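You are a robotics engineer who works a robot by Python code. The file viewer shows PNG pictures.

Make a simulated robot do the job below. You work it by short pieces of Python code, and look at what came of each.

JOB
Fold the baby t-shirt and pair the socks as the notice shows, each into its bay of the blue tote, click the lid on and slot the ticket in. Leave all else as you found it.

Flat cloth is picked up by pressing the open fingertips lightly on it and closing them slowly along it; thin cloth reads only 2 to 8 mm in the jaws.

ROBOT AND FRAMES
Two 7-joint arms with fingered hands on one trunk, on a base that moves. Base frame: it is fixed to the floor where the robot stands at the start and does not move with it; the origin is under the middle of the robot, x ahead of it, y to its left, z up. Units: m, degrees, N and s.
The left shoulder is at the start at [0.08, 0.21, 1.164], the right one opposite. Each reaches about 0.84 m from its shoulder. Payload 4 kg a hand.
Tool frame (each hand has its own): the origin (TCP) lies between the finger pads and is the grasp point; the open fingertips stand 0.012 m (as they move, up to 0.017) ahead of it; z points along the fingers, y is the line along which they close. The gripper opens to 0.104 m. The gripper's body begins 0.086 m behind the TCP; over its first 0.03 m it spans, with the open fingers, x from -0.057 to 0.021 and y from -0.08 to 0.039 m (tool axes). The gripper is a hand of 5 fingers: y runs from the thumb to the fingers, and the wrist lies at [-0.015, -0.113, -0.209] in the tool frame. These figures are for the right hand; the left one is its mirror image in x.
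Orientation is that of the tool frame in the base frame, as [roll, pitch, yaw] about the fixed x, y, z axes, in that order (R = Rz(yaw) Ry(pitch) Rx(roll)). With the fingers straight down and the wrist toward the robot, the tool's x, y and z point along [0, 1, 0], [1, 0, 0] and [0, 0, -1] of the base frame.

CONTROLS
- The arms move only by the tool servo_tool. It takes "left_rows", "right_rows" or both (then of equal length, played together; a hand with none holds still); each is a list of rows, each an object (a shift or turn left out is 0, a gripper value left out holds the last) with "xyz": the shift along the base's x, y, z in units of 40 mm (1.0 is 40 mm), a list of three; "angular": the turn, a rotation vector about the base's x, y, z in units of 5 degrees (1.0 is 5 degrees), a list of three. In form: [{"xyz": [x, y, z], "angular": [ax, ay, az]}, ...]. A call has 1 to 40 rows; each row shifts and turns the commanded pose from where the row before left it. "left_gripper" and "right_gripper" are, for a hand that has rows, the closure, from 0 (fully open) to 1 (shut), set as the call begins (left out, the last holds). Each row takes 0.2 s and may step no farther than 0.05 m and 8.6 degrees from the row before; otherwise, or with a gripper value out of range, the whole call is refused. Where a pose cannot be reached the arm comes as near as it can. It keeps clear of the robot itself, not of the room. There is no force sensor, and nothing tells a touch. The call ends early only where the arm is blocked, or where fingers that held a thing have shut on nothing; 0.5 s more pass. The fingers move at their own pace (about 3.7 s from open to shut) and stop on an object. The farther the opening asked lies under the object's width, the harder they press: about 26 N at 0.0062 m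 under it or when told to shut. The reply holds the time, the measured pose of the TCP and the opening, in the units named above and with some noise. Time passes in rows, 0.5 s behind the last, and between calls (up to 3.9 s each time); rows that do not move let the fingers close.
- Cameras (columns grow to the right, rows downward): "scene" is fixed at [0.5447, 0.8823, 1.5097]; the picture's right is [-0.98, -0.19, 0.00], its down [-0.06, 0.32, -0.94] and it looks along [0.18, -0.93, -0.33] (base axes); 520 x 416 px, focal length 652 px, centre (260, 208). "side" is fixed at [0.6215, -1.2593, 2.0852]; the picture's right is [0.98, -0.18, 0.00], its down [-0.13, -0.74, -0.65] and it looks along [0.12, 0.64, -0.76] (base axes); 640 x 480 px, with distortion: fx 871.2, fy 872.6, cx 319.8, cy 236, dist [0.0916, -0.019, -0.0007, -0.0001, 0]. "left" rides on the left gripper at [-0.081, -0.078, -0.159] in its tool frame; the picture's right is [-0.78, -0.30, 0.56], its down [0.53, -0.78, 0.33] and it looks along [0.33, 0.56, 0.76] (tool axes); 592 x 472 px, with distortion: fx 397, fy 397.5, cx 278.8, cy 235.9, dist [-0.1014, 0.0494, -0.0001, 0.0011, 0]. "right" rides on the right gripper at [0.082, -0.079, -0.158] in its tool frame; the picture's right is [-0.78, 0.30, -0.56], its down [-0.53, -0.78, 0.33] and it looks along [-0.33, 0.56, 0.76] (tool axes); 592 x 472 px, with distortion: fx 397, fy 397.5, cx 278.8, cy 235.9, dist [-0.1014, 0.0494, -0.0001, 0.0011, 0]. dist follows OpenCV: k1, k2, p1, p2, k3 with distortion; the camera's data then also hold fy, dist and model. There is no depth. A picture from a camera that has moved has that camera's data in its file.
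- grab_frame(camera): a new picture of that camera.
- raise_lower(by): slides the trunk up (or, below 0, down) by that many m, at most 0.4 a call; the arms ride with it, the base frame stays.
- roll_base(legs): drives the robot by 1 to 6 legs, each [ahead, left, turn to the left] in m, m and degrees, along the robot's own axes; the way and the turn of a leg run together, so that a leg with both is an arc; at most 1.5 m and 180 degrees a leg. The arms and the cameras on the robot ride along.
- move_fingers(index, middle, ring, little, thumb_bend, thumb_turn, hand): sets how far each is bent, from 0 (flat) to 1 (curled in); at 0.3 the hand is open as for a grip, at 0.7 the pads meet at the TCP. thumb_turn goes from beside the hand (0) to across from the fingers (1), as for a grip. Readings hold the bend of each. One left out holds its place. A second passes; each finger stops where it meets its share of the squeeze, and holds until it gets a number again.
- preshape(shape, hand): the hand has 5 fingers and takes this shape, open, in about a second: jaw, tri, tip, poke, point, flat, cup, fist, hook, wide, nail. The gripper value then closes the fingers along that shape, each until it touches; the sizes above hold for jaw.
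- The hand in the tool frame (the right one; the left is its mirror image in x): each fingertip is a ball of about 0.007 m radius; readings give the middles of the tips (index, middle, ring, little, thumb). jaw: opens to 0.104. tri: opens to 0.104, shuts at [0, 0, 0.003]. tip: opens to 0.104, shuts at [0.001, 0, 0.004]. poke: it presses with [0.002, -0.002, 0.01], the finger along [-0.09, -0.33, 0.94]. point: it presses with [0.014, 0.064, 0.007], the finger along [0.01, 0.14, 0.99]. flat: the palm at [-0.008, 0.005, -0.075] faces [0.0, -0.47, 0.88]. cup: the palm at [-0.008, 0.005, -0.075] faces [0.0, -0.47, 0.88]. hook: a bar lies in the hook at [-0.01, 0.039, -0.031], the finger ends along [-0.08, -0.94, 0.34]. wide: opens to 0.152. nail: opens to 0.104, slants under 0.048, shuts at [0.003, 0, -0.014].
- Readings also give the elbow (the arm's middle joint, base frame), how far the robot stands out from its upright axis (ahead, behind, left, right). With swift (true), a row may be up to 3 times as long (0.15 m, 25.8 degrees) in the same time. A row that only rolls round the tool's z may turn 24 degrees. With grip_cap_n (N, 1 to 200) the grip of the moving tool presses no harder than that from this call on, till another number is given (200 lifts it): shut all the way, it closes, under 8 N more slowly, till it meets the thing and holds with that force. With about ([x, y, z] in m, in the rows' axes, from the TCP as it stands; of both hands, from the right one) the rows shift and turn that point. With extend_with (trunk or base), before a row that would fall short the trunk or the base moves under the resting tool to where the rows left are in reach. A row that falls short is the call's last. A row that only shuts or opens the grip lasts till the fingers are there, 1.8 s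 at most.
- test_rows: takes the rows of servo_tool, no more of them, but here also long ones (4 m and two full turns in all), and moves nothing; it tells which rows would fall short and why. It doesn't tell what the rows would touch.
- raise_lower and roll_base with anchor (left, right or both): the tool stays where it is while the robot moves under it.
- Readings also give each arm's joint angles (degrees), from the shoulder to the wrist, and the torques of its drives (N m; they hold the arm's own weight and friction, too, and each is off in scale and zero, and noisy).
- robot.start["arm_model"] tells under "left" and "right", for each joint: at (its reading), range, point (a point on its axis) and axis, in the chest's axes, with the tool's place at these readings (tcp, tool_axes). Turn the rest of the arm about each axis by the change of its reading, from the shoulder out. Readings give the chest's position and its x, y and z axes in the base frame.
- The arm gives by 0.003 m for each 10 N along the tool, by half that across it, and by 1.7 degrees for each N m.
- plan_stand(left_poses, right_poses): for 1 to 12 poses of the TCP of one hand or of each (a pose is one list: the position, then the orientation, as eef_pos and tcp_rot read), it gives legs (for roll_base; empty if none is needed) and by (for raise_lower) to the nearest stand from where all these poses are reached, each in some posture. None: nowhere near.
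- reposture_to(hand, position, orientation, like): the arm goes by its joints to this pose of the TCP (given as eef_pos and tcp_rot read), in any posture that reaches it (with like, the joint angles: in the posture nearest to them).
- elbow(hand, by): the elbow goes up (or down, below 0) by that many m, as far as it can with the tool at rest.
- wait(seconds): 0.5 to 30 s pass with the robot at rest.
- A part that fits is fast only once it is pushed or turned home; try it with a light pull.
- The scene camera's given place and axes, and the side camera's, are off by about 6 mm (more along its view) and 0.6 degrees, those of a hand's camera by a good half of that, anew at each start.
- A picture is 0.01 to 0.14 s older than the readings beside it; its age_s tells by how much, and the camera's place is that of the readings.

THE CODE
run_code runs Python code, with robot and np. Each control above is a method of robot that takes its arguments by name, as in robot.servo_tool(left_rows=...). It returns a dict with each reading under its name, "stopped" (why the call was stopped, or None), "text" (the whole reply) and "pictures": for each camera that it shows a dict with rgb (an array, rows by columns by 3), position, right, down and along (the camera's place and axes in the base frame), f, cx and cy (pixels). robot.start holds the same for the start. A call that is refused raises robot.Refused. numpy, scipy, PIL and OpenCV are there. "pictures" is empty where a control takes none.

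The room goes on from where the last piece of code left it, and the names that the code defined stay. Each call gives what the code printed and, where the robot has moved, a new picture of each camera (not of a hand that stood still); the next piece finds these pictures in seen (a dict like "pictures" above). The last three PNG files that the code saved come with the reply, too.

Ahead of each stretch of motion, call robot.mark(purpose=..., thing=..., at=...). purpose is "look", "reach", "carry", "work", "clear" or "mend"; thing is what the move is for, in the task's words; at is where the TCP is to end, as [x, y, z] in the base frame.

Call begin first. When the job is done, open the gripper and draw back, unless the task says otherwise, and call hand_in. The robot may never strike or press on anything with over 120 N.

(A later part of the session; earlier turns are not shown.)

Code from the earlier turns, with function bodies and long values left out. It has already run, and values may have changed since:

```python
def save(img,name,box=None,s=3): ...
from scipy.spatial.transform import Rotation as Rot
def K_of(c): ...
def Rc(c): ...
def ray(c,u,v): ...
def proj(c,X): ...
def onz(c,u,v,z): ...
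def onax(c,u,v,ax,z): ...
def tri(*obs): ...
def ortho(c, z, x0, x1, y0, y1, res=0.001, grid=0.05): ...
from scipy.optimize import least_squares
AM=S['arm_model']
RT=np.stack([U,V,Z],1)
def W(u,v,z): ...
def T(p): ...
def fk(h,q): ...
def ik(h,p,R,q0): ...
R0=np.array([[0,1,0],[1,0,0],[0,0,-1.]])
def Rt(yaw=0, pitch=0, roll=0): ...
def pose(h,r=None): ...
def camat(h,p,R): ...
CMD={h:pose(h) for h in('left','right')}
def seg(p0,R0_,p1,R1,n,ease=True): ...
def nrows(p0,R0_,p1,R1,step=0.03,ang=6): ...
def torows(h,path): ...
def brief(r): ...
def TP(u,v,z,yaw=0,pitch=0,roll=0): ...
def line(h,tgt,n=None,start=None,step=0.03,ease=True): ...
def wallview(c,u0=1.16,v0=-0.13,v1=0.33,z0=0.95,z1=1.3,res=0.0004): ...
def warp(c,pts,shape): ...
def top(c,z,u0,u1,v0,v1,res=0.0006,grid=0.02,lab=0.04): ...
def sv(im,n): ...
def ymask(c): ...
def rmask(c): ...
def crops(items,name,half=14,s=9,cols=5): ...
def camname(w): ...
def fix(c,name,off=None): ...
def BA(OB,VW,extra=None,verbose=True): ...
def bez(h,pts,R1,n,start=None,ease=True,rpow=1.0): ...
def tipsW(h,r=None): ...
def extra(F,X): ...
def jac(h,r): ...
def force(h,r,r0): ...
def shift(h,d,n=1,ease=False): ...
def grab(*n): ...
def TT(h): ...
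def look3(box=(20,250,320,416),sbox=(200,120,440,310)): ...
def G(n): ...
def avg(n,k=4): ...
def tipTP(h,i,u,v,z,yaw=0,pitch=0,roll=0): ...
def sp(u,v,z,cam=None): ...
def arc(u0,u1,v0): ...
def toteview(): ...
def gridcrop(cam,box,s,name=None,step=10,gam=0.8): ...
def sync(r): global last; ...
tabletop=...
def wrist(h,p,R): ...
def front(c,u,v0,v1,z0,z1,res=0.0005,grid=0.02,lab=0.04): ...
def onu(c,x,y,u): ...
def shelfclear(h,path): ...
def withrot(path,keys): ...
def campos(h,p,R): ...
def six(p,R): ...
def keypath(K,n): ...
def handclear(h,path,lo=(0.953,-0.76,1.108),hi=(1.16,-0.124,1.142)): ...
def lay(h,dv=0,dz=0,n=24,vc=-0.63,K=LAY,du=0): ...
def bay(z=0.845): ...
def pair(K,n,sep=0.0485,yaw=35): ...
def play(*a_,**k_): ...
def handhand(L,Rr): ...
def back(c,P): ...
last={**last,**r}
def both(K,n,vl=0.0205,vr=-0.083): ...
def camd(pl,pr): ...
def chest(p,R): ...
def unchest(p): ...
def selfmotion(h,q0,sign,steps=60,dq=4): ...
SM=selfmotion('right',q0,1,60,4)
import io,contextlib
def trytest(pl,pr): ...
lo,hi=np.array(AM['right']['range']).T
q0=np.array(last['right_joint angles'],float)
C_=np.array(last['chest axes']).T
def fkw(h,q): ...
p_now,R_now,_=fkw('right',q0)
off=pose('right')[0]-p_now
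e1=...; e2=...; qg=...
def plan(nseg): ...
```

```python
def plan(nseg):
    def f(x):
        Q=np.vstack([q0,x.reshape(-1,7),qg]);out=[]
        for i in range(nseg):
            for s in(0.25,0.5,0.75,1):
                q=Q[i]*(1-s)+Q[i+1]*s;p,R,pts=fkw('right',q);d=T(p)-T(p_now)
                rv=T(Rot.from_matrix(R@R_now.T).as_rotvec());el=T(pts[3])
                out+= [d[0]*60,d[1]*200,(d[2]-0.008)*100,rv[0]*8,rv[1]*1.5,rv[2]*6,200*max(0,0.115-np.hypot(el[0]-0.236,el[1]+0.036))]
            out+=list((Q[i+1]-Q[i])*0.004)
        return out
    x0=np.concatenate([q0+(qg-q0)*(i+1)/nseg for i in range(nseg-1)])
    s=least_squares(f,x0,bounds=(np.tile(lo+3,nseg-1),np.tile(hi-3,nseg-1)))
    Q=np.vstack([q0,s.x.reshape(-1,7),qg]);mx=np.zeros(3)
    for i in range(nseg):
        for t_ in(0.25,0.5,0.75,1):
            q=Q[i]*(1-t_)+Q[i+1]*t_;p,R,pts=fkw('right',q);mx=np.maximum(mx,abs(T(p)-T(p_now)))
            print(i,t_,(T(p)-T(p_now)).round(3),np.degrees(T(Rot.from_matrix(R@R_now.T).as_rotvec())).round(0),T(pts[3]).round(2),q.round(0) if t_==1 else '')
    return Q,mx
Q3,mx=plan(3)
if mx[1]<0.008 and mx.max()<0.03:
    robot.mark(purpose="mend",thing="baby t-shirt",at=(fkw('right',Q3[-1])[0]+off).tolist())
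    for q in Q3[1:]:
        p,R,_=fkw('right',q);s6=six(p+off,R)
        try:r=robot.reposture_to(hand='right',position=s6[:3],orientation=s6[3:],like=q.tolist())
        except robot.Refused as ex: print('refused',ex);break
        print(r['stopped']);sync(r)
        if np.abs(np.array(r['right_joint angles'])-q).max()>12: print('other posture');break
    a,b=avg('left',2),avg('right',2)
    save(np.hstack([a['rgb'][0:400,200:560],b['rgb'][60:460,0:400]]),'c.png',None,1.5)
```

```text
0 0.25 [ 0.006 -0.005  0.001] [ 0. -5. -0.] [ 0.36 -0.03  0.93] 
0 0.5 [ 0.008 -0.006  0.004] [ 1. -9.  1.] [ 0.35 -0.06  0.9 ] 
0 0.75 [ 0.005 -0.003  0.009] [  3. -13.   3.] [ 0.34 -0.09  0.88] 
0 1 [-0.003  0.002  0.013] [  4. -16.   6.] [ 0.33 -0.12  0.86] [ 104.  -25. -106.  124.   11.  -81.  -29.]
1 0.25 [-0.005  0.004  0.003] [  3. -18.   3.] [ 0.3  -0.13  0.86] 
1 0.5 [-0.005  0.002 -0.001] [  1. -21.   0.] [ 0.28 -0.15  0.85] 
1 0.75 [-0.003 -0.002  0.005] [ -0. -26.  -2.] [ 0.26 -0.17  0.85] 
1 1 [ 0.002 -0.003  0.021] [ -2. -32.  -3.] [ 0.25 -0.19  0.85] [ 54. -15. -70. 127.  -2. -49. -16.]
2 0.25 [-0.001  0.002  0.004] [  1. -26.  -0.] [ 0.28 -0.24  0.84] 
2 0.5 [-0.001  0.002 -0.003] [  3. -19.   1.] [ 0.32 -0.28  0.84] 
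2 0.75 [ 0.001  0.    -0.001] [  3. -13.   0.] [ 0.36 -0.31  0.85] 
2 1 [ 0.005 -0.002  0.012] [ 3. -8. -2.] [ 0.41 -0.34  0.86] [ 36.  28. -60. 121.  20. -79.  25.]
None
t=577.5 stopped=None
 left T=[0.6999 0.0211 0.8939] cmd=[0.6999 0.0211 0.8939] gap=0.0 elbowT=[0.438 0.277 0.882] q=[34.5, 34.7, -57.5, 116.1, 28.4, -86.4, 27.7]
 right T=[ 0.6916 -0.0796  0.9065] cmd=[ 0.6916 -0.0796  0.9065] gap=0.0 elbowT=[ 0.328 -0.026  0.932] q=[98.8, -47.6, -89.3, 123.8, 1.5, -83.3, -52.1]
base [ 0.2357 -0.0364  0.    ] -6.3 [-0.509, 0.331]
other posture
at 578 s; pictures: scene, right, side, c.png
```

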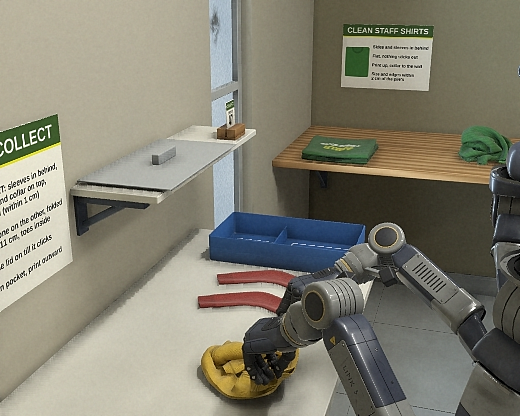

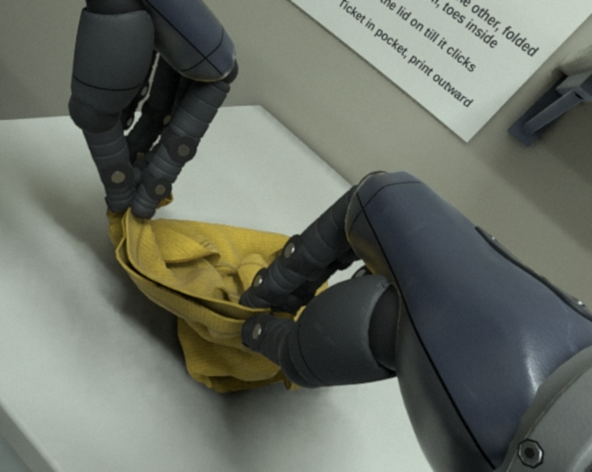

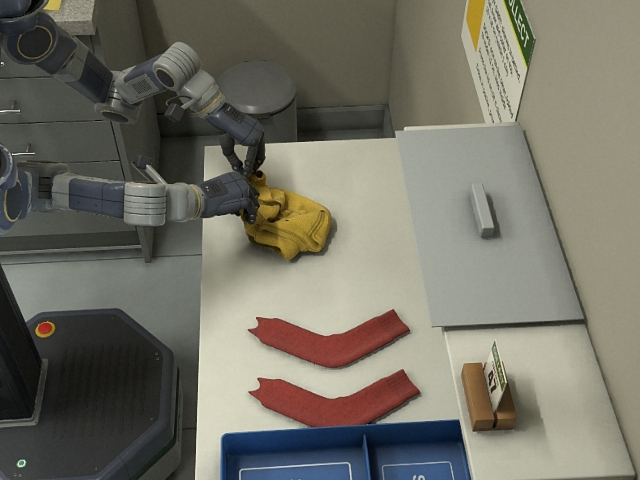

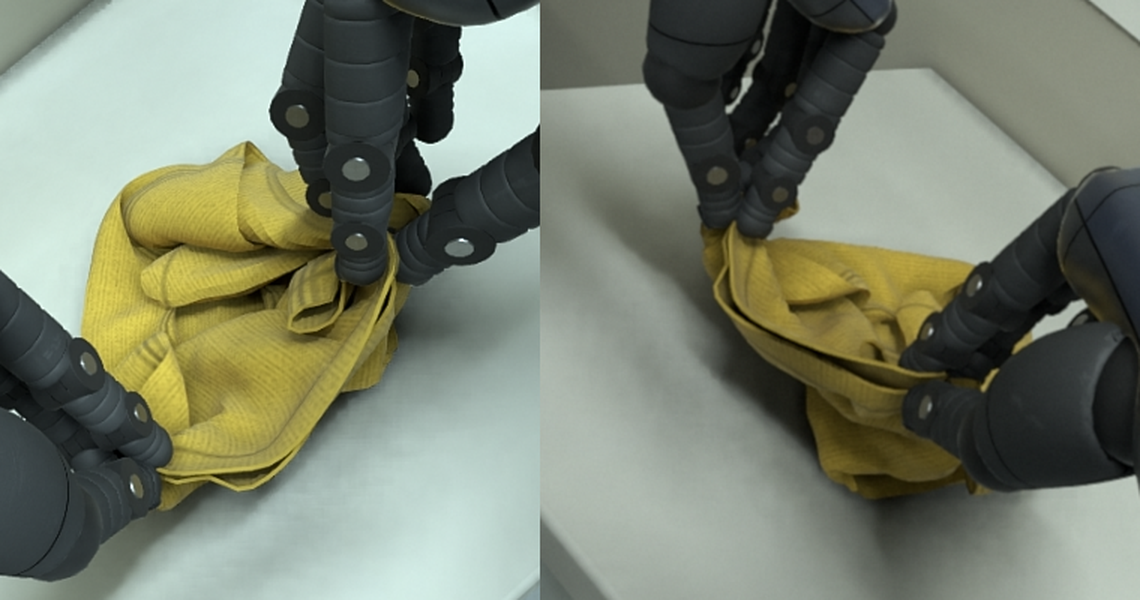

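```python
q0=np.array(last['right_joint angles'],float);p_now,R_now,_=fkw('right',q0);off=pose('right')[0]-p_now
pL=pose('left')[0]
for (u,z,pit) in((0.70,0.91,20),(0.70,0.92,35),(0.72,0.94,35),(0.70,0.93,50),(0.73,0.95,50)):
    tp=TP(u,-0.078,z,22,pit,10)
    for seed in([34,35,-58,116,28,-70,25.],[45,12,-65,125,15,-55,5.],[50,-5,-68,125,5,-50,-10.]):
        qg,e1,e2=ik('right',*chest(tp[0]-off,tp[1]),np.array(seed))
        D=[];dist=[];el=[];hh=[]
        for s in np.linspace(0,1,9):
            p,R,pts=fkw('right',q0*(1-s)+qg*s);D.append(T(p+off));dist.append(np.linalg.norm(p+off-pL));e_=T(pts[3]);el.append(np.hypot(e_[0]-0.236,e_[1]+0.036));hh.append(handhand([pose('left')],[(p+off,R)]))
        D=np.array(D);print((u,z,pit),qg.round(0),D.min(0).round(3),D.max(0).round(3),'dist',round(max(dist),3),'elb',round(min(el),3),'hh',min(hh))
```

```text
(0.7, 0.91, 20) [ 40.  24. -64. 123.  18. -73.  22.] [ 0.642 -0.107  0.823] [ 0.7   -0.075  0.91 ] dist 0.152 elb 0.067 hh 0.026
(0.7, 0.91, 20) [ 37.  22. -60. 123.  17. -74.  20.] [ 0.638 -0.108  0.819] [ 0.7   -0.075  0.91 ] dist 0.155 elb 0.065 hh 0.026
(0.7, 0.91, 20) [ 35.  21. -57. 123.  17. -75.  18.] [ 0.635 -0.109  0.816] [ 0.7   -0.074  0.91 ] dist 0.158 elb 0.064 hh 0.026
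(0.7, 0.92, 35) [ 37.  -2. -52. 126.  11. -54.  -1.] [ 0.655 -0.095  0.841] [ 0.7   -0.075  0.92 ] dist 0.13 elb 0.05 hh 0.048
(0.7, 0.92, 35) [ 46.  -3. -61. 126.  11. -54.  -1.] [ 0.666 -0.092  0.854] [ 0.7   -0.077  0.92 ] dist 0.121 elb 0.055 hh 0.048
(0.7, 0.92, 35) [ 52.  -3. -67. 126.  11. -54.  -2.] [ 0.671 -0.09   0.862] [ 0.7   -0.078  0.92 ] dist 0.117 elb 0.058 hh 0.048
(0.72, 0.94, 35) [ 42.  12. -62. 124.  11. -57.  13.] [ 0.662 -0.106  0.842] [ 0.72  -0.078  0.94 ] dist 0.137 elb 0.065 hh 0.034
(0.72, 0.94, 35) [ 43.  12. -63. 124.  11. -57.  13.] [ 0.663 -0.106  0.843] [ 0.72  -0.078  0.94 ] dist 0.136 elb 0.065 hh 0.034
(0.72, 0.94, 35) [ 42.  11. -61. 124.  11. -57.  13.] [ 0.662 -0.106  0.842] [ 0.72  -0.078  0.94 ] dist 0.137 elb 0.064 hh 0.034
(0.7, 0.93, 50) [ 22. -16. -34. 124.  23. -28. -20.] [ 0.663 -0.081  0.846] [ 0.7   -0.065  0.93 ] dist 0.111 elb 0.032 hh 0.048
(0.7, 0.93, 50) [ 31. -18. -41. 124.  27. -29. -26.] [ 0.672 -0.08   0.861] [ 0.7   -0.065  0.93 ] dist 0.105 elb 0.036 hh 0.048
(0.7, 0.93, 50) [ 37. -20. -45. 124.  30. -30. -31.] [ 0.677 -0.08   0.871] [ 0.7   -0.064  0.93 ] dist 0.105 elb 0.038 hh 0.048
(0.73, 0.95, 50) [ 34.  -6. -47. 122.  16. -33.  -8.] [ 0.675 -0.092  0.85 ] [ 0.73  -0.075  0.95 ] dist 0.118 elb 0.046 hh 0.048
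(0.73, 0.95, 50) [ 43.  -7. -56. 122.  18. -33. -12.] [ 0.684 -0.088  0.865] [ 0.73  -0.077  0.95 ] dist 0.118 elb 0.05 hh 0.048
(0.73, 0.95, 50) [ 50.  -9. -61. 122.  19. -34. -14.] [ 0.689 -0.085  0.874] [ 0.73  -0.077  0.95 ] dist 0.118 elb 0.054 hh 0.048
at 578 s; pictures: none, as the robot has not moved
```

```python
r=robot.elbow(hand='right',by=-0.075);print(r['stopped']);sync(r)
from scipy.spatial.transform import Rotation as Rot
def ypr(h):
    M=RT.T@CMD[h][1]@R0.T;a=Rot.from_matrix(M).as_euler('ZXY',degrees=True);return a[0],-a[2],a[1]
def cur(h,t=0): return (t,*T(CMD[h][0]),*ypr(h))
print(np.round(cur('left'),3),np.round(cur('right'),3))
for pit in(25,35,45,55):
  for yaw in(19,35):
    for du in(0,-0.04):
        Kl=[cur('left'),(6,0.70+du,0.0212,0.90,-19,pit,-10),(11,0.72+du,0.0212,0.94,-19,pit,-10),(19,0.77,0.0212,1.04,-19,45,-10),(28,0.865,0.0212,1.19,-19,45,-10)]
        Kr=[cur('right'),(6,0.697+du,-0.083,0.90,22,pit,10),(11,0.72+du,-0.083,0.94,yaw,pit,10),(19,0.77,-0.083,1.04,(yaw+19)/2,45,10),(28,0.865,-0.083,1.19,19,45,10)]
        print(pit,yaw,du,trytest(keypath(Kl,30),keypath(Kr,30))[:150])
```

```text
None
t=581.5 stopped=None
 left T=[0.6999 0.0211 0.8939] cmd=[0.6999 0.0211 0.8939] gap=0.0 elbowT=[0.438 0.277 0.881] q=[34.5, 34.7, -57.6, 116.2, 28.4, -86.4, 27.7]
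 right T=[ 0.6919 -0.0795  0.9063] cmd=[ 0.6919 -0.0795  0.9063] gap=0.0 elbowT=[ 0.324 -0.134  0.856] q=[104.4, -23.3, -107.3, 123.8, 11.3, -80.1, -27.7]
base [ 0.2357 -0.0364  0.    ] -6.3 [-0.509, 0.331]
[  0.      0.7     0.021   0.894 -18.07    5.8   -11.4  ] [ 0.     0.692 -0.08   0.906 28.53  22.8    7.   ]
25 19 0 right hand would fall short: row 22, 23, 24, 25, 26, 27, 28, 29, 30 (row 22: joint 1, 2 at its end (1 is at the shoulder); short by 0.009 m and 0.0 de
25 19 -0.04 right hand would fall short: row 22, 23, 24, 25, 26, 27, 28, 29, 30 (row 22: joint 1, 2 at its end (1 is at the shoulder); short by 0.014 m and 0.0 de
25 35 0 right hand would fall short: row 10, 11, 12, 13, 23, 24, 25, 26, 27, 28, 29, 30 (row 10: joint 1 at its end (1 is at the shoulder); short by 0.005 m a
25 35 -0.04 right hand would fall short: row 12, 13, 14, 16, 19, 20, 21, 22, 23, 24, 25, 26, 27, 28, 29, 30 (row 12: joint 1 at its end (1 is at the shoulder); sh
35 19 0 right hand would fall short: row 22, 23, 24, 25, 26, 27, 28, 29, 30 (row 22: joint 1, 2 at its end (1 is at the shoulder); short by 0.009 m and 0.0 de
35 19 -0.04 right hand would fall short: row 22, 23, 24, 25, 26, 27, 28, 29, 30 (row 22: joint 1, 2 at its end (1 is at the shoulder); short by 0.014 m and 0.0 de
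35 35 0 every row is in reach
35 35 -0.04 right hand would fall short: row 16, 17, 18, 19, 20, 21, 22, 23, 24, 25, 26, 27, 28, 29, 30 (row 16: joint 1 at its end (1 is at the shoulder); short 
45 19 0 right hand would fall short: row 22, 23, 24, 25, 26, 27, 28, 29, 30 (row 22: joint 1, 2 at its end (1 is at the shoulder); short by 0.009 m and 0.0 de
45 19 -0.04 right hand would fall short: row 22, 23, 24, 25, 26, 27, 28, 29, 30 (row 22: joint 1, 2 at its end (1 is at the shoulder); short by 0.014 m and 0.0 de
45 35 0 right hand would fall short: row 16, 17, 18, 19, 20, 21, 22, 23, 24, 25, 26, 27, 28, 29, 30 (row 16: joint 1 at its end (1 is at the shoulder); short 
45 35 -0.04 right hand would fall short: row 5, 18, 19, 20, 21, 22, 23, 24, 25, 26, 27, 28, 29, 30 (row 5: the arm would meet the robot's body; short by 0.003 m a
55 19 0 right hand would fall short: row 22, 23, 24, 25, 26, 27, 28, 29, 30 (row 22: joint 1, 2 at its end (1 is at the shoulder); short by 0.009 m and 0.0 de
55 19 -0.04 right hand would fall short: row 22, 23, 24, 25, 26, 27, 28, 29, 30 (row 22: joint 1, 2 at its end (1 is at the shoulder); short by 0.014 m and 0.0 de
55 35 0 right hand would fall short: row 18, 19, 20, 21, 22, 23, 24, 25, 26, 27, 28, 29, 30 (row 18: joint 1 at its end (1 is at the shoulder); short by 0.016
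55 35 -0.04 right hand would fall short: row 4, 18, 19, 20, 21, 22, 23, 24, 25, 26, 27, 28, 29, 30 (row 4: the arm would meet the robot's body; short by 0.005 m a
at 583 s; pictures: scene, side
```

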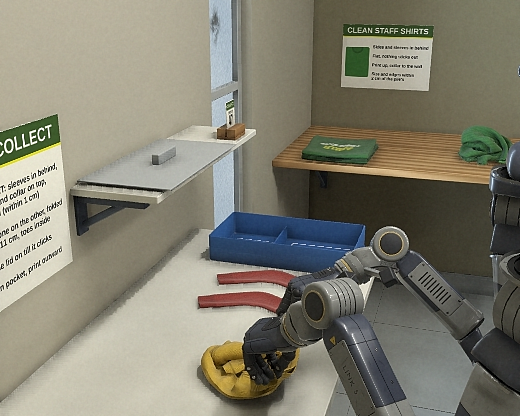

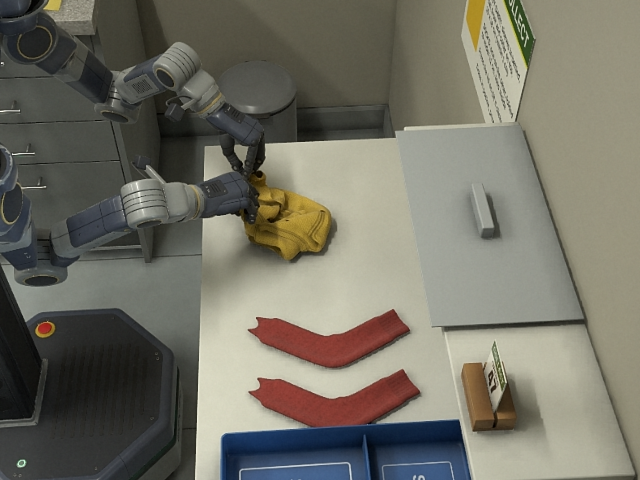

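```python
Kl=[cur('left'),(6,0.702,0.0212,0.902,-19,8,-10),(11,0.722,0.0212,0.94,-19,14,-10),(19,0.77,0.0212,1.04,-19,30,-10),(28,0.865,0.0212,1.19,-19,45,-10)]
Kr=[cur('right'),(6,0.697,-0.083,0.90,22,35,10),(11,0.72,-0.083,0.94,35,35,10),(19,0.77,-0.083,1.04,27,45,10),(28,0.865,-0.083,1.19,19,45,10)]
pl,pr=keypath(Kl,30),keypath(Kr,30);s=trytest(pl,pr);print(s,handhand(pl,pr),handclear('right',pr))
if 'every' in s:
    robot.mark(purpose="mend",thing="baby t-shirt",at=pr[-1][0].tolist())
    r=play(left=pl[:14],right=pr[:14])
    s=trytest(pl[14:],pr[14:]);print(s)
    if 'every' in s:
        r=play(left=pl[14:],right=pr[14:])
        a,b=avg('left',2),avg('right',2);e=avg('scene',4);d=avg('side',4)
        save(e['rgb'],'b.png',(120,160,300,410),4);save(d['rgb'],'a.png',(250,20,420,260),4)
        save(np.hstack([a['rgb'],b['rgb']]),'c.png',None,1.2)
```

```text
every row is in reach 0.023 0.084
t=585.9 stopped=None
 left T=[0.7325 0.0208 0.9615] cmd=[0.7323 0.0212 0.9615] gap=0.0 elbowT=[0.466 0.283 0.899] q=[31.6, 40.9, -52.4, 118.3, 27.4, -82.8, 29.3]
 right T=[ 0.7312 -0.0832  0.9621] cmd=[ 0.7311 -0.083   0.9618] gap=0.0 elbowT=[ 0.384 -0.375  0.87 ] q=[53.8, 29.8, -69.3, 119.9, 37.8, -51.8, 7.9]
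every row is in reach
t=590.1 stopped=None
 left T=[0.8656 0.021  1.1896] cmd=[0.865  0.0212 1.19  ] gap=0.0 elbowT=[0.569 0.274 1.013] q=[19.6, 69.2, -36.3, 97.6, 27.6, -67.4, 32.2]
 right T=[ 0.8653 -0.0836  1.1897] cmd=[ 0.865 -0.083  1.19 ] gap=0.0 elbowT=[ 0.571 -0.359  1.025] q=[20.7, 71.6, -41.0, 97.3, 27.5, -65.6, 37.2]
at 592 s; pictures: scene, right, left, side, b.png, a.png, c.png
```

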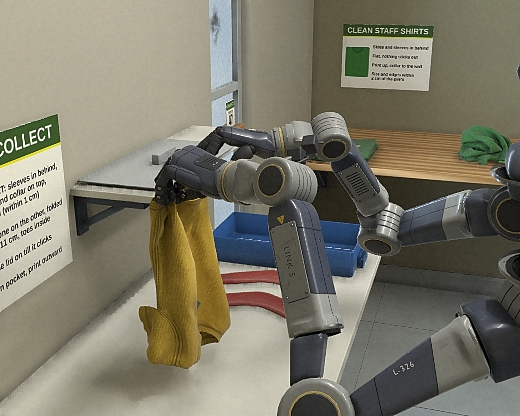

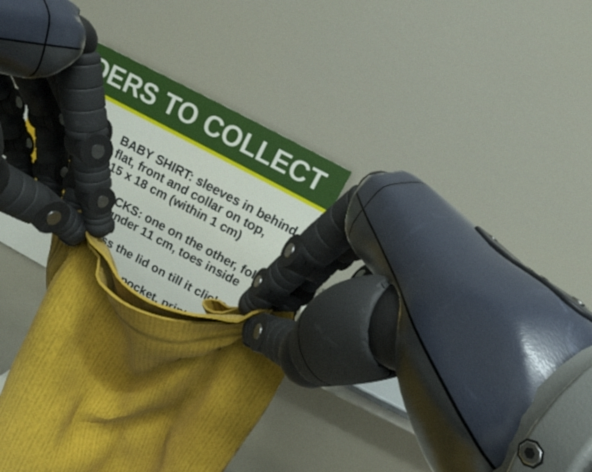

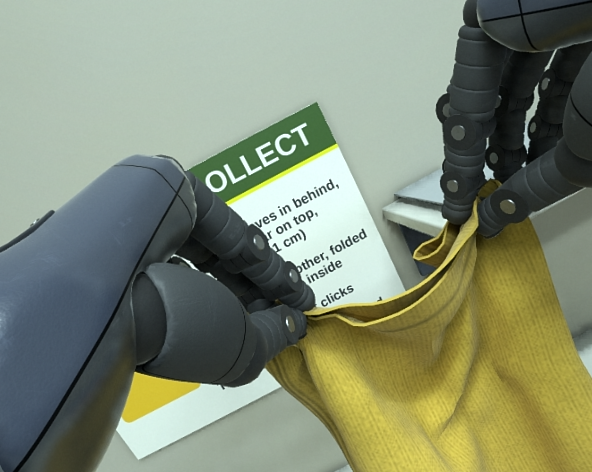

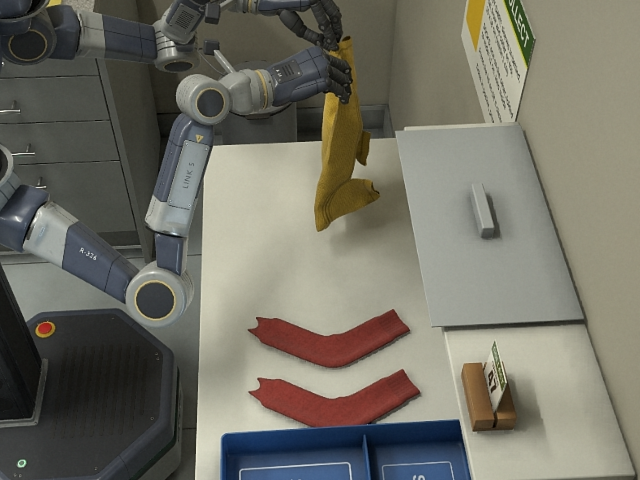

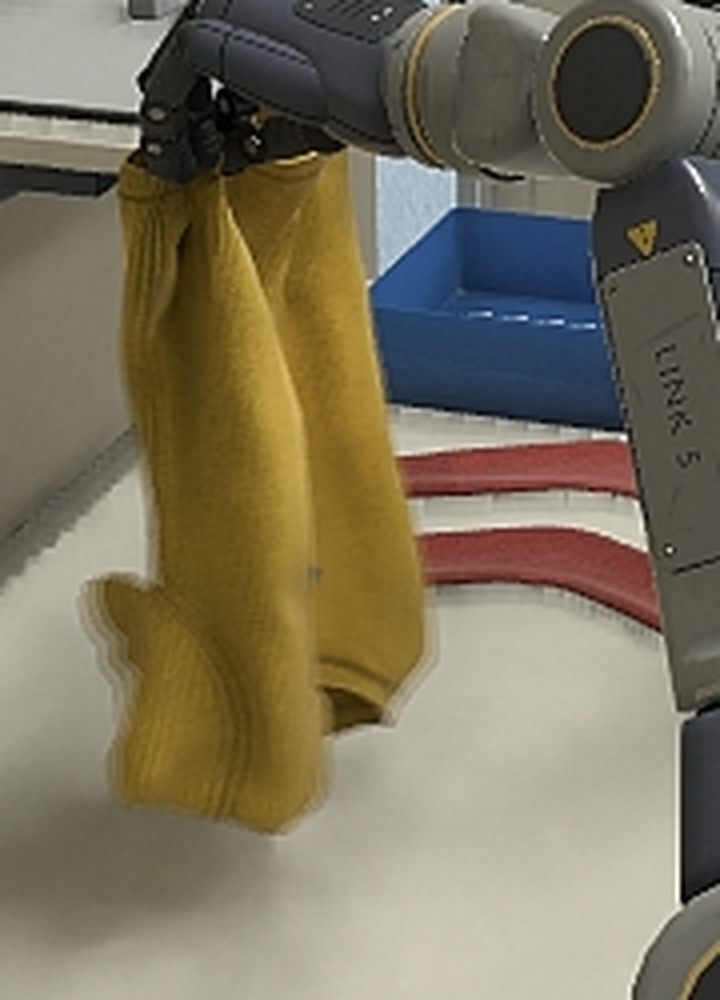

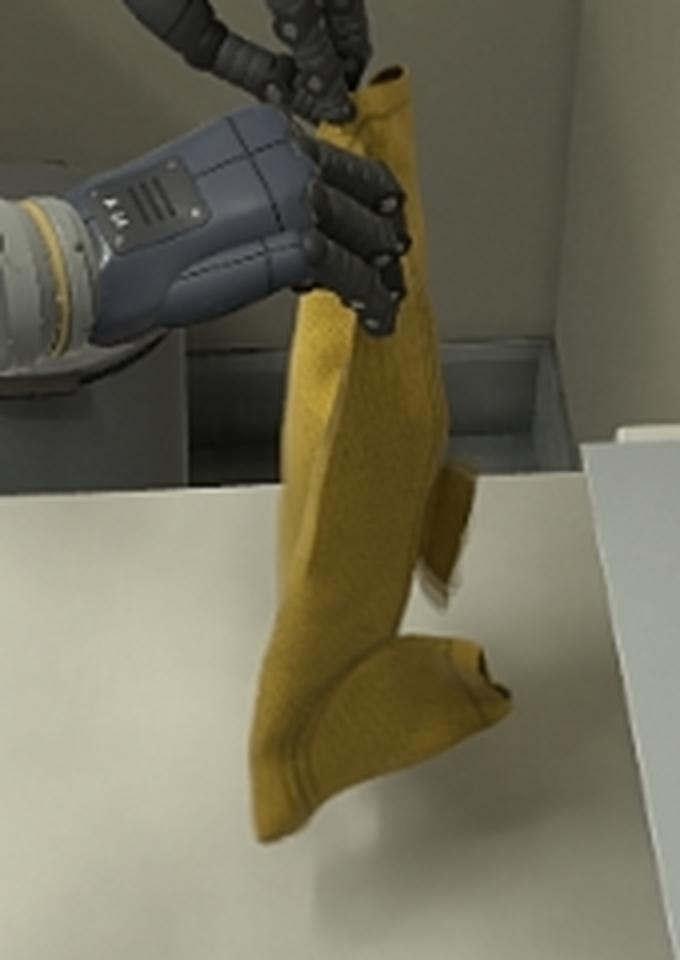

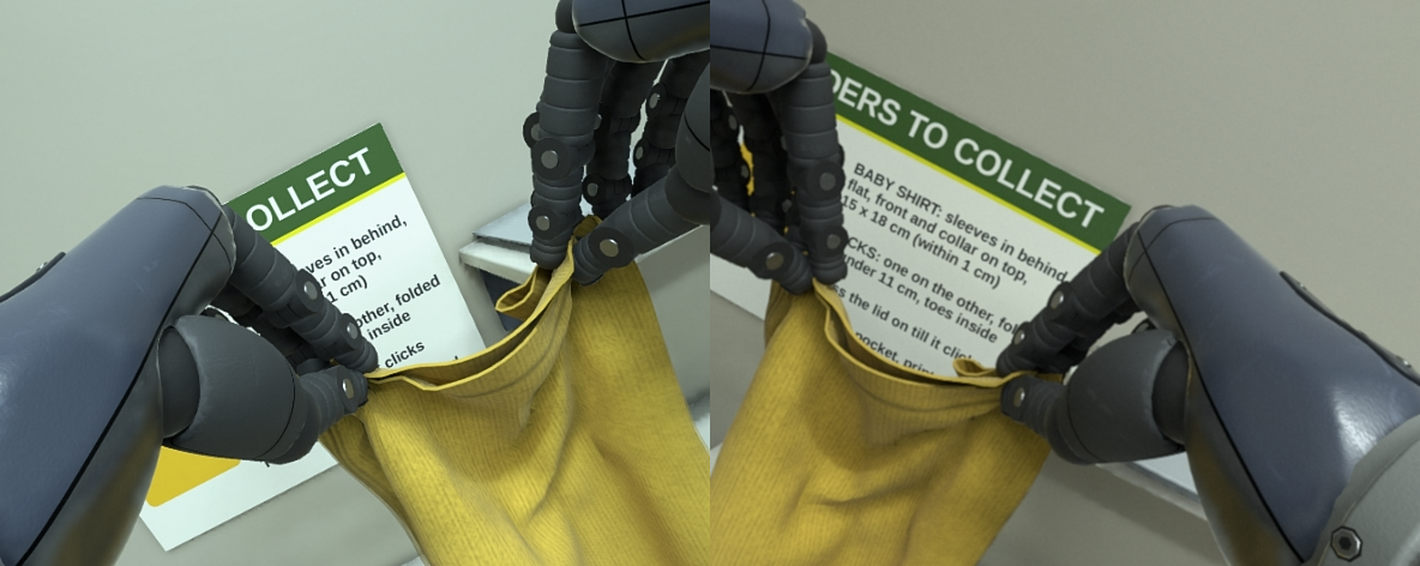

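```python
KK=[(0,0.865,-0.031,1.19,19,45,10),(5,0.955,-0.005,1.188,22,42,9),(8,0.972,-0.003,1.165,24,40,8),(11,0.93,-0.003,1.135,24,36,8),(16,0.835,-0.004,1.07,24,26,8),(21,0.735,-0.005,0.98,26,14,7),(25,0.668,-0.005,0.895,28,6,6),(29,0.630,-0.005,0.848,30,2,5)]
pl=keypath([(t,u,v+0.053,z,-y,p,-ro) for t,u,v,z,y,p,ro in KK],34);pr=keypath([(t,u,v-0.053,z,y,p,ro) for t,u,v,z,y,p,ro in KK],34)
s=trytest(pl,pr);print(s,handhand(pl,pr),handclear('right',pr),camd(pl,pr))
if 'every' in s and handclear('right',pr)>0.015:
    robot.mark(purpose="mend",thing="baby t-shirt",at=pr[-1][0].tolist())
    r=play(left=pl,right=pr)
    a,b,d=tabletop(0.828)
```

```text
every row is in reach 0.016 0.019 0.072
t=602.8 stopped=None
 left T=[0.6301 0.0475 0.849 ] cmd=[0.63  0.048 0.848] gap=0.0 elbowT=[0.36  0.274 0.855] q=[56.1, 22.7, -74.4, 124.7, 28.8, -88.3, 7.1]
 right T=[ 0.6293 -0.0582  0.8483] cmd=[ 0.63  -0.058  0.848] gap=0.0 elbowT=[ 0.431 -0.374  0.887] q=[40.4, 35.2, -80.0, 121.0, 25.6, -84.3, 29.6]
at 603 s; pictures: scene, right, left, side, c.png, a.png, b.png
```

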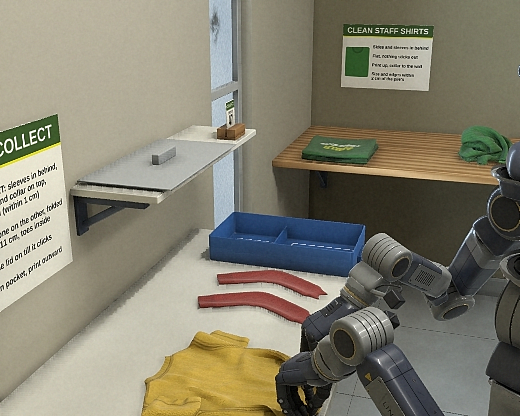

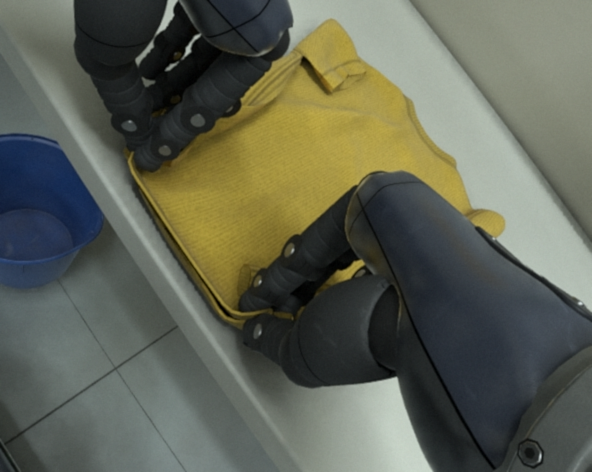

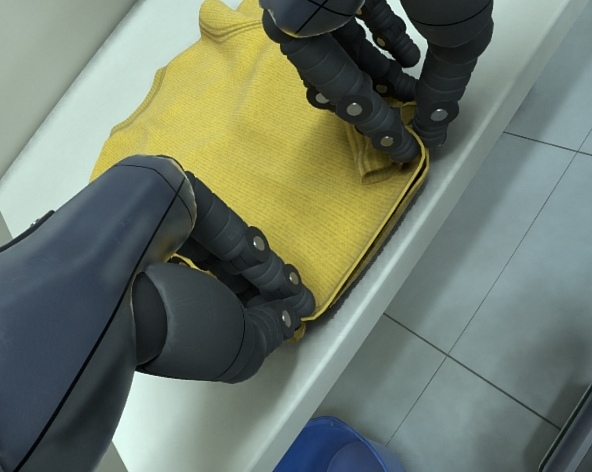

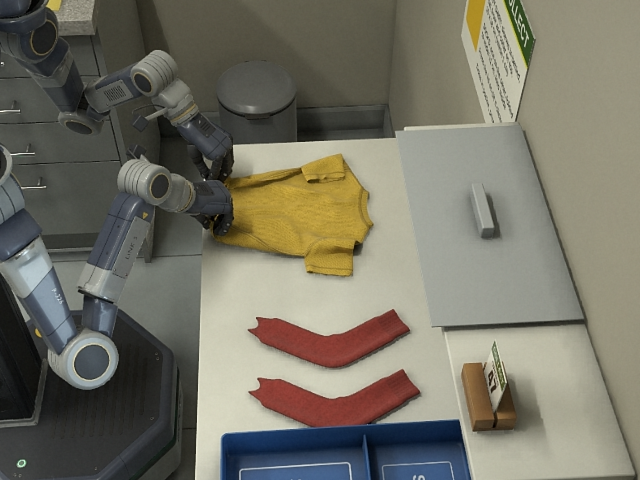

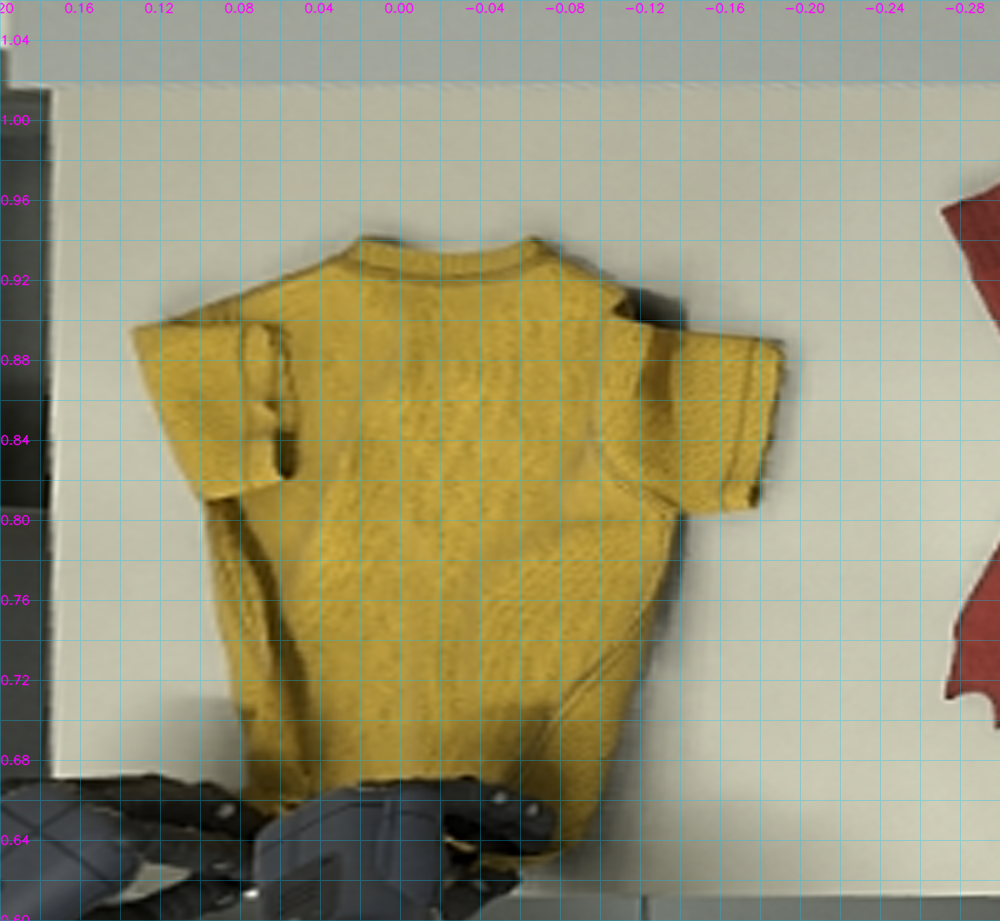

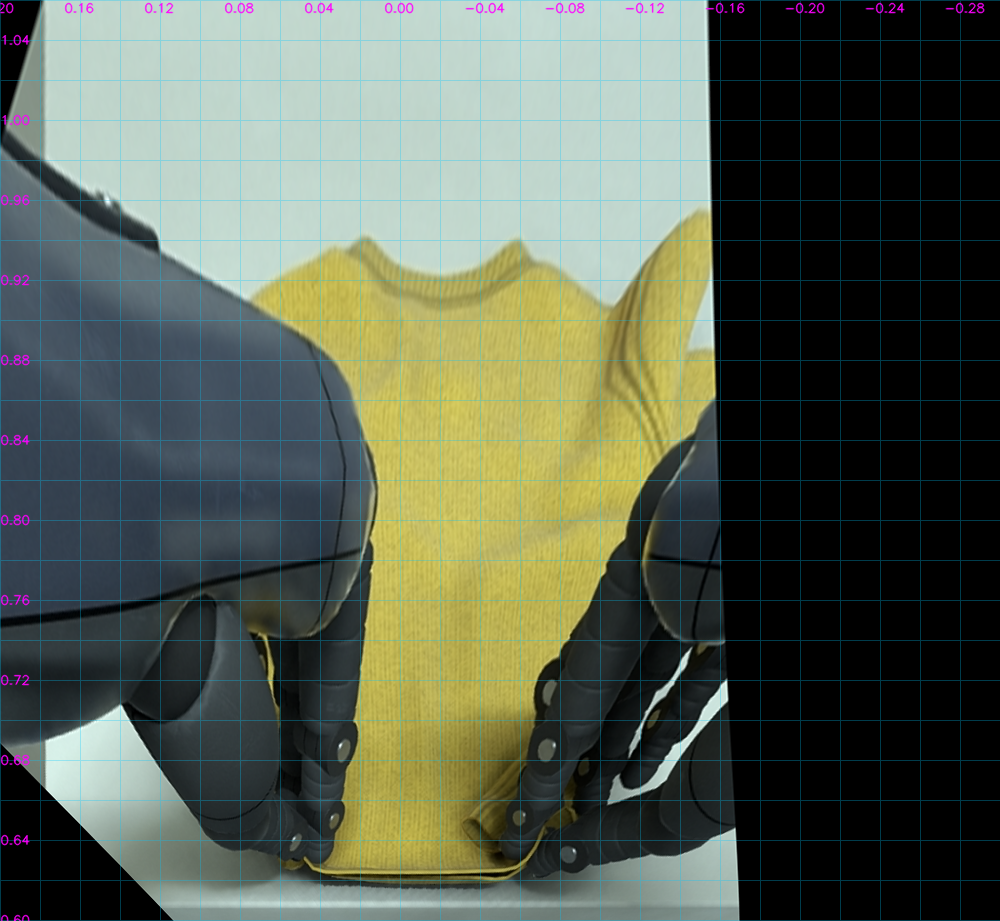

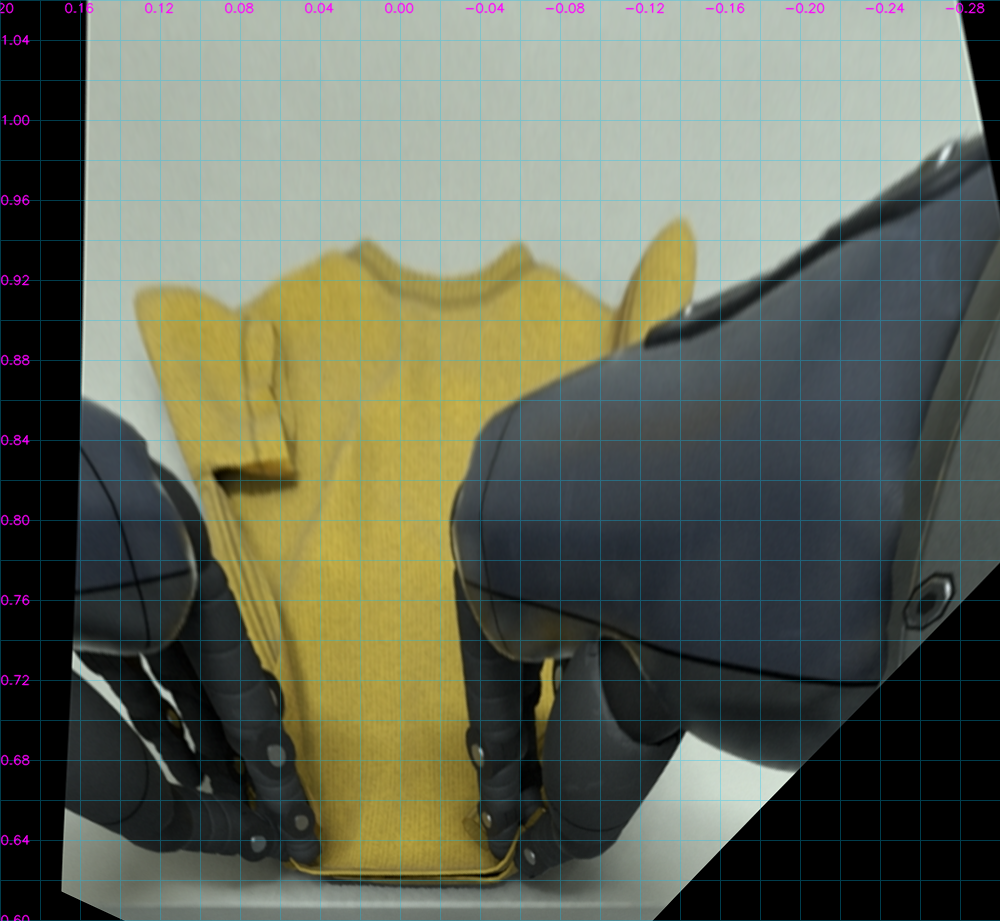

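```python
l1=TP(0.630,0.032,0.841,-30,2,-5);r1=TP(0.630,-0.075,0.841,30,2,5)
l2=TP(0.624,0.033,0.842,-30,2,-5);r2=TP(0.624,-0.076,0.842,30,2,5)
pl=line('left',l1,n=4);pr=line('right',r1,n=4)
gl=TP(0.70,0.075,0.905,-62,0,-2);gr=TP(0.64,-0.085,0.90,45,0,3)
pl2=line('left',l2,n=4,start=l1,ease=False)+bez('left',[W(0.615,0.034,0.87),W(0.63,0.05,0.905),gl[0]],gl[1],10,start=l2)
pr2=line('right',r2,n=4,start=r1,ease=False)+bez('right',[W(0.615,-0.077,0.87),W(0.62,-0.08,0.90),gr[0]],gr[1],10,start=r2)
s=trytest(pl+pl2,pr+pr2);print(s)
if 'every' in s:
    robot.mark(purpose="mend",thing="baby t-shirt",at=r1[0].tolist())
    r=play(left=pl,right=pr,quiet=True)
    r=play(left=pl2,right=pr2,lg=0.72,rg=0.74)
    a,b,d=tabletop(0.828)
```

```text
every row is in reach
t=607.5 stopped=None
 left T=[0.6993 0.0746 0.9055] cmd=[0.7   0.075 0.905] gap=0.0284 elbowT=[0.472 0.335 0.938] q=[41.8, 51.1, -55.4, 101.3, 68.0, -90.5, -21.7]
 right T=[ 0.64   -0.0858  0.8997] cmd=[ 0.64  -0.085  0.9  ] gap=0.0289 elbowT=[ 0.47  -0.4    0.927] q=[39.2, 47.6, -67.2, 118.8, 50.1, -88.6, 13.8]
at 607 s; pictures: scene, right, left, side, c.png, a.png, b.png
```

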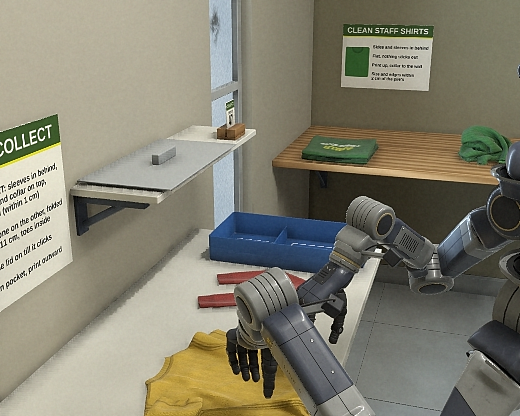

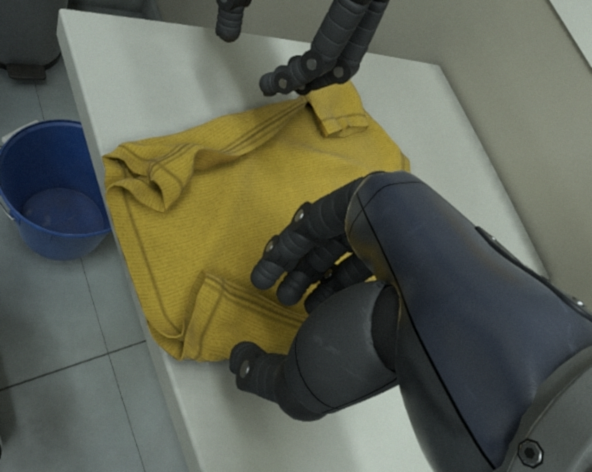

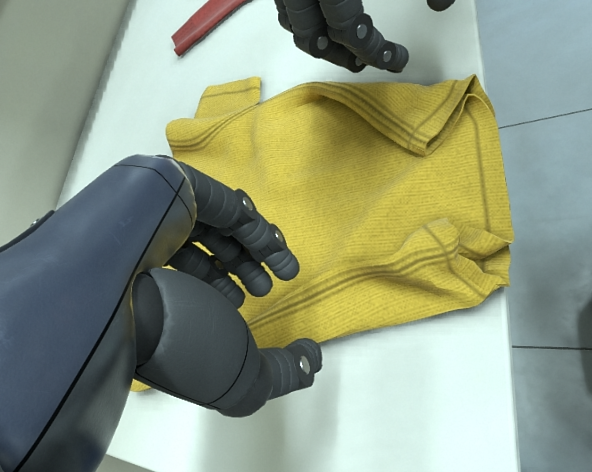

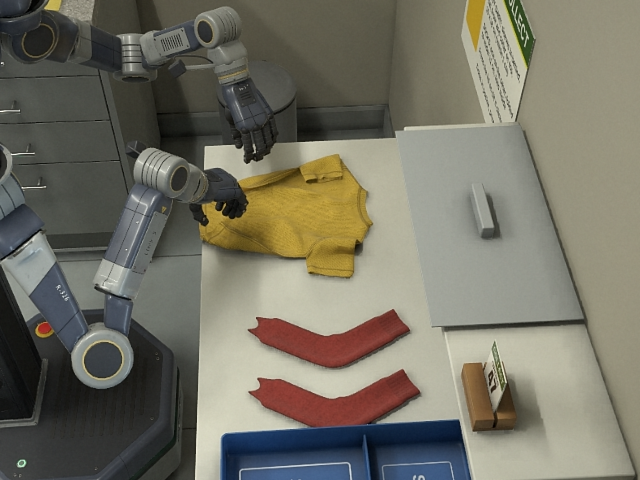

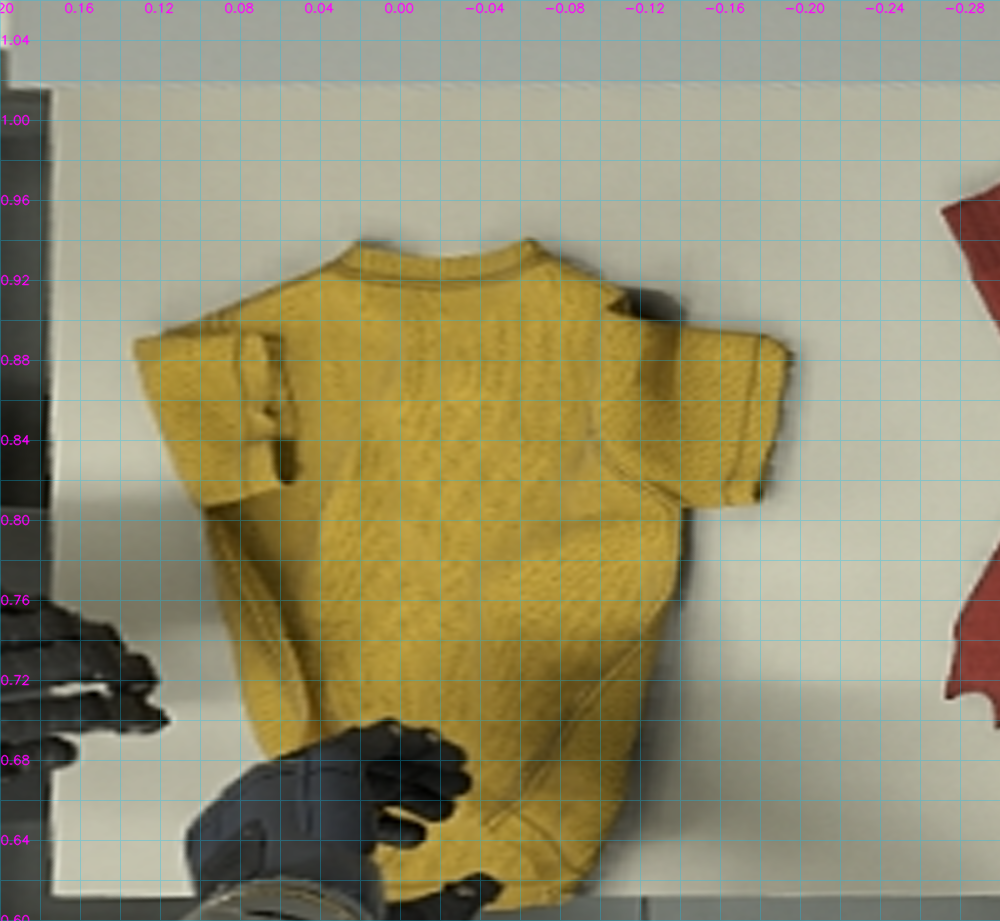

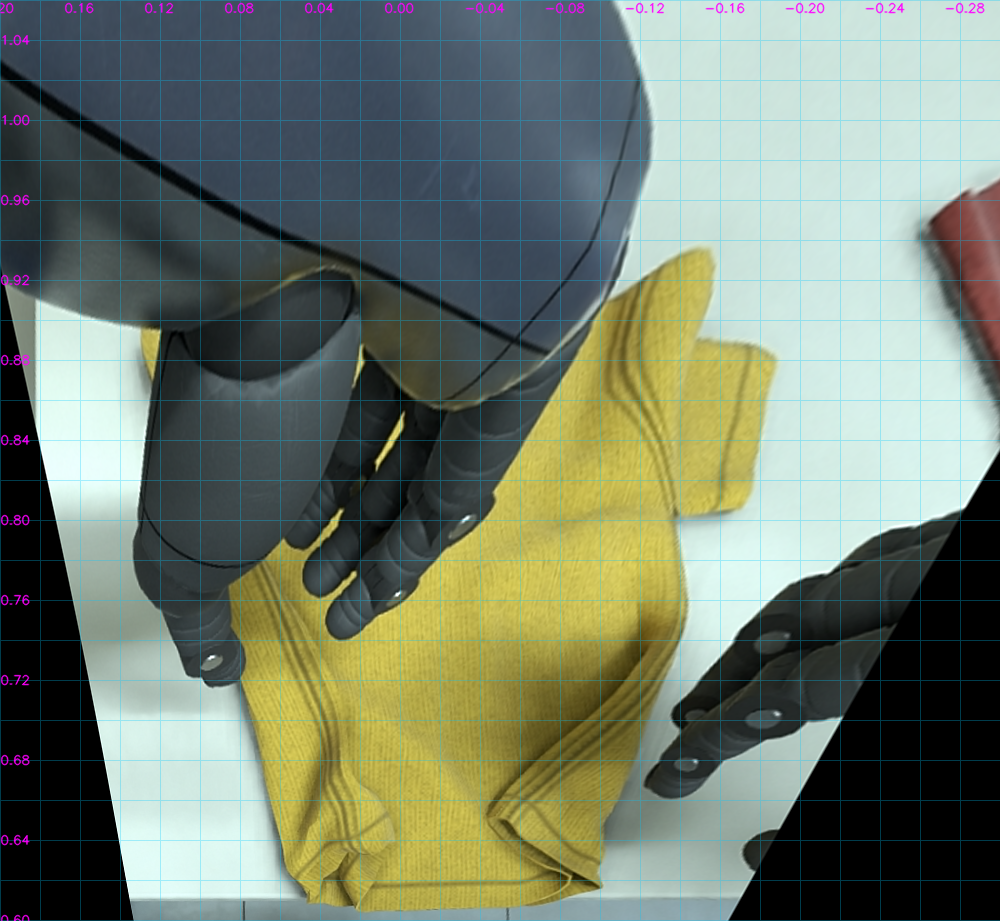

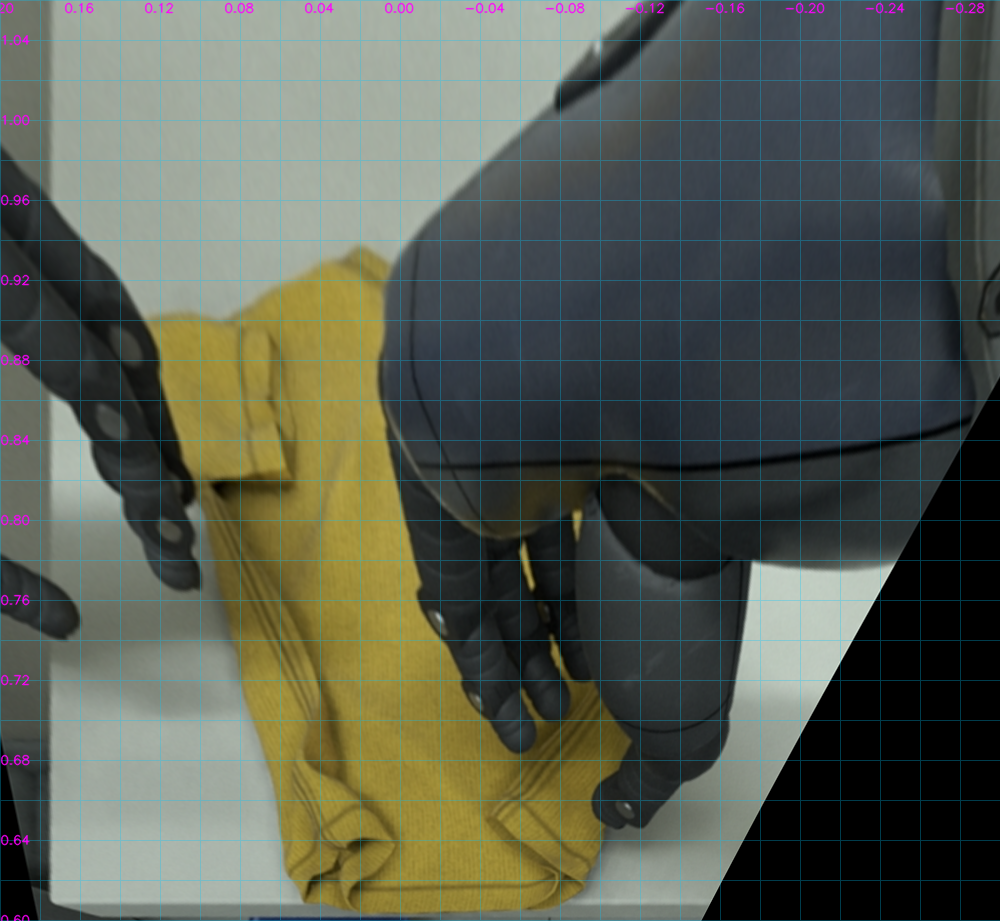

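```python
a,b,d,e=avg('left',4),avg('right',4),avg('side',6),avg('scene',6)
sv(np.hstack([gridcrop(a,(385,190,525,320),5),gridcrop(b,(90,115,230,245),5)]),'a.png')
sv(np.hstack([gridcrop(b,(290,70,390,150),7),gridcrop(d,(292,145,362,201),10,step=5)]),'b.png');gridcrop(e,(135,322,265,416),8,'c.png',step=5)
```

```text
at 607 s; pictures: a.png, b.png, c.png
```

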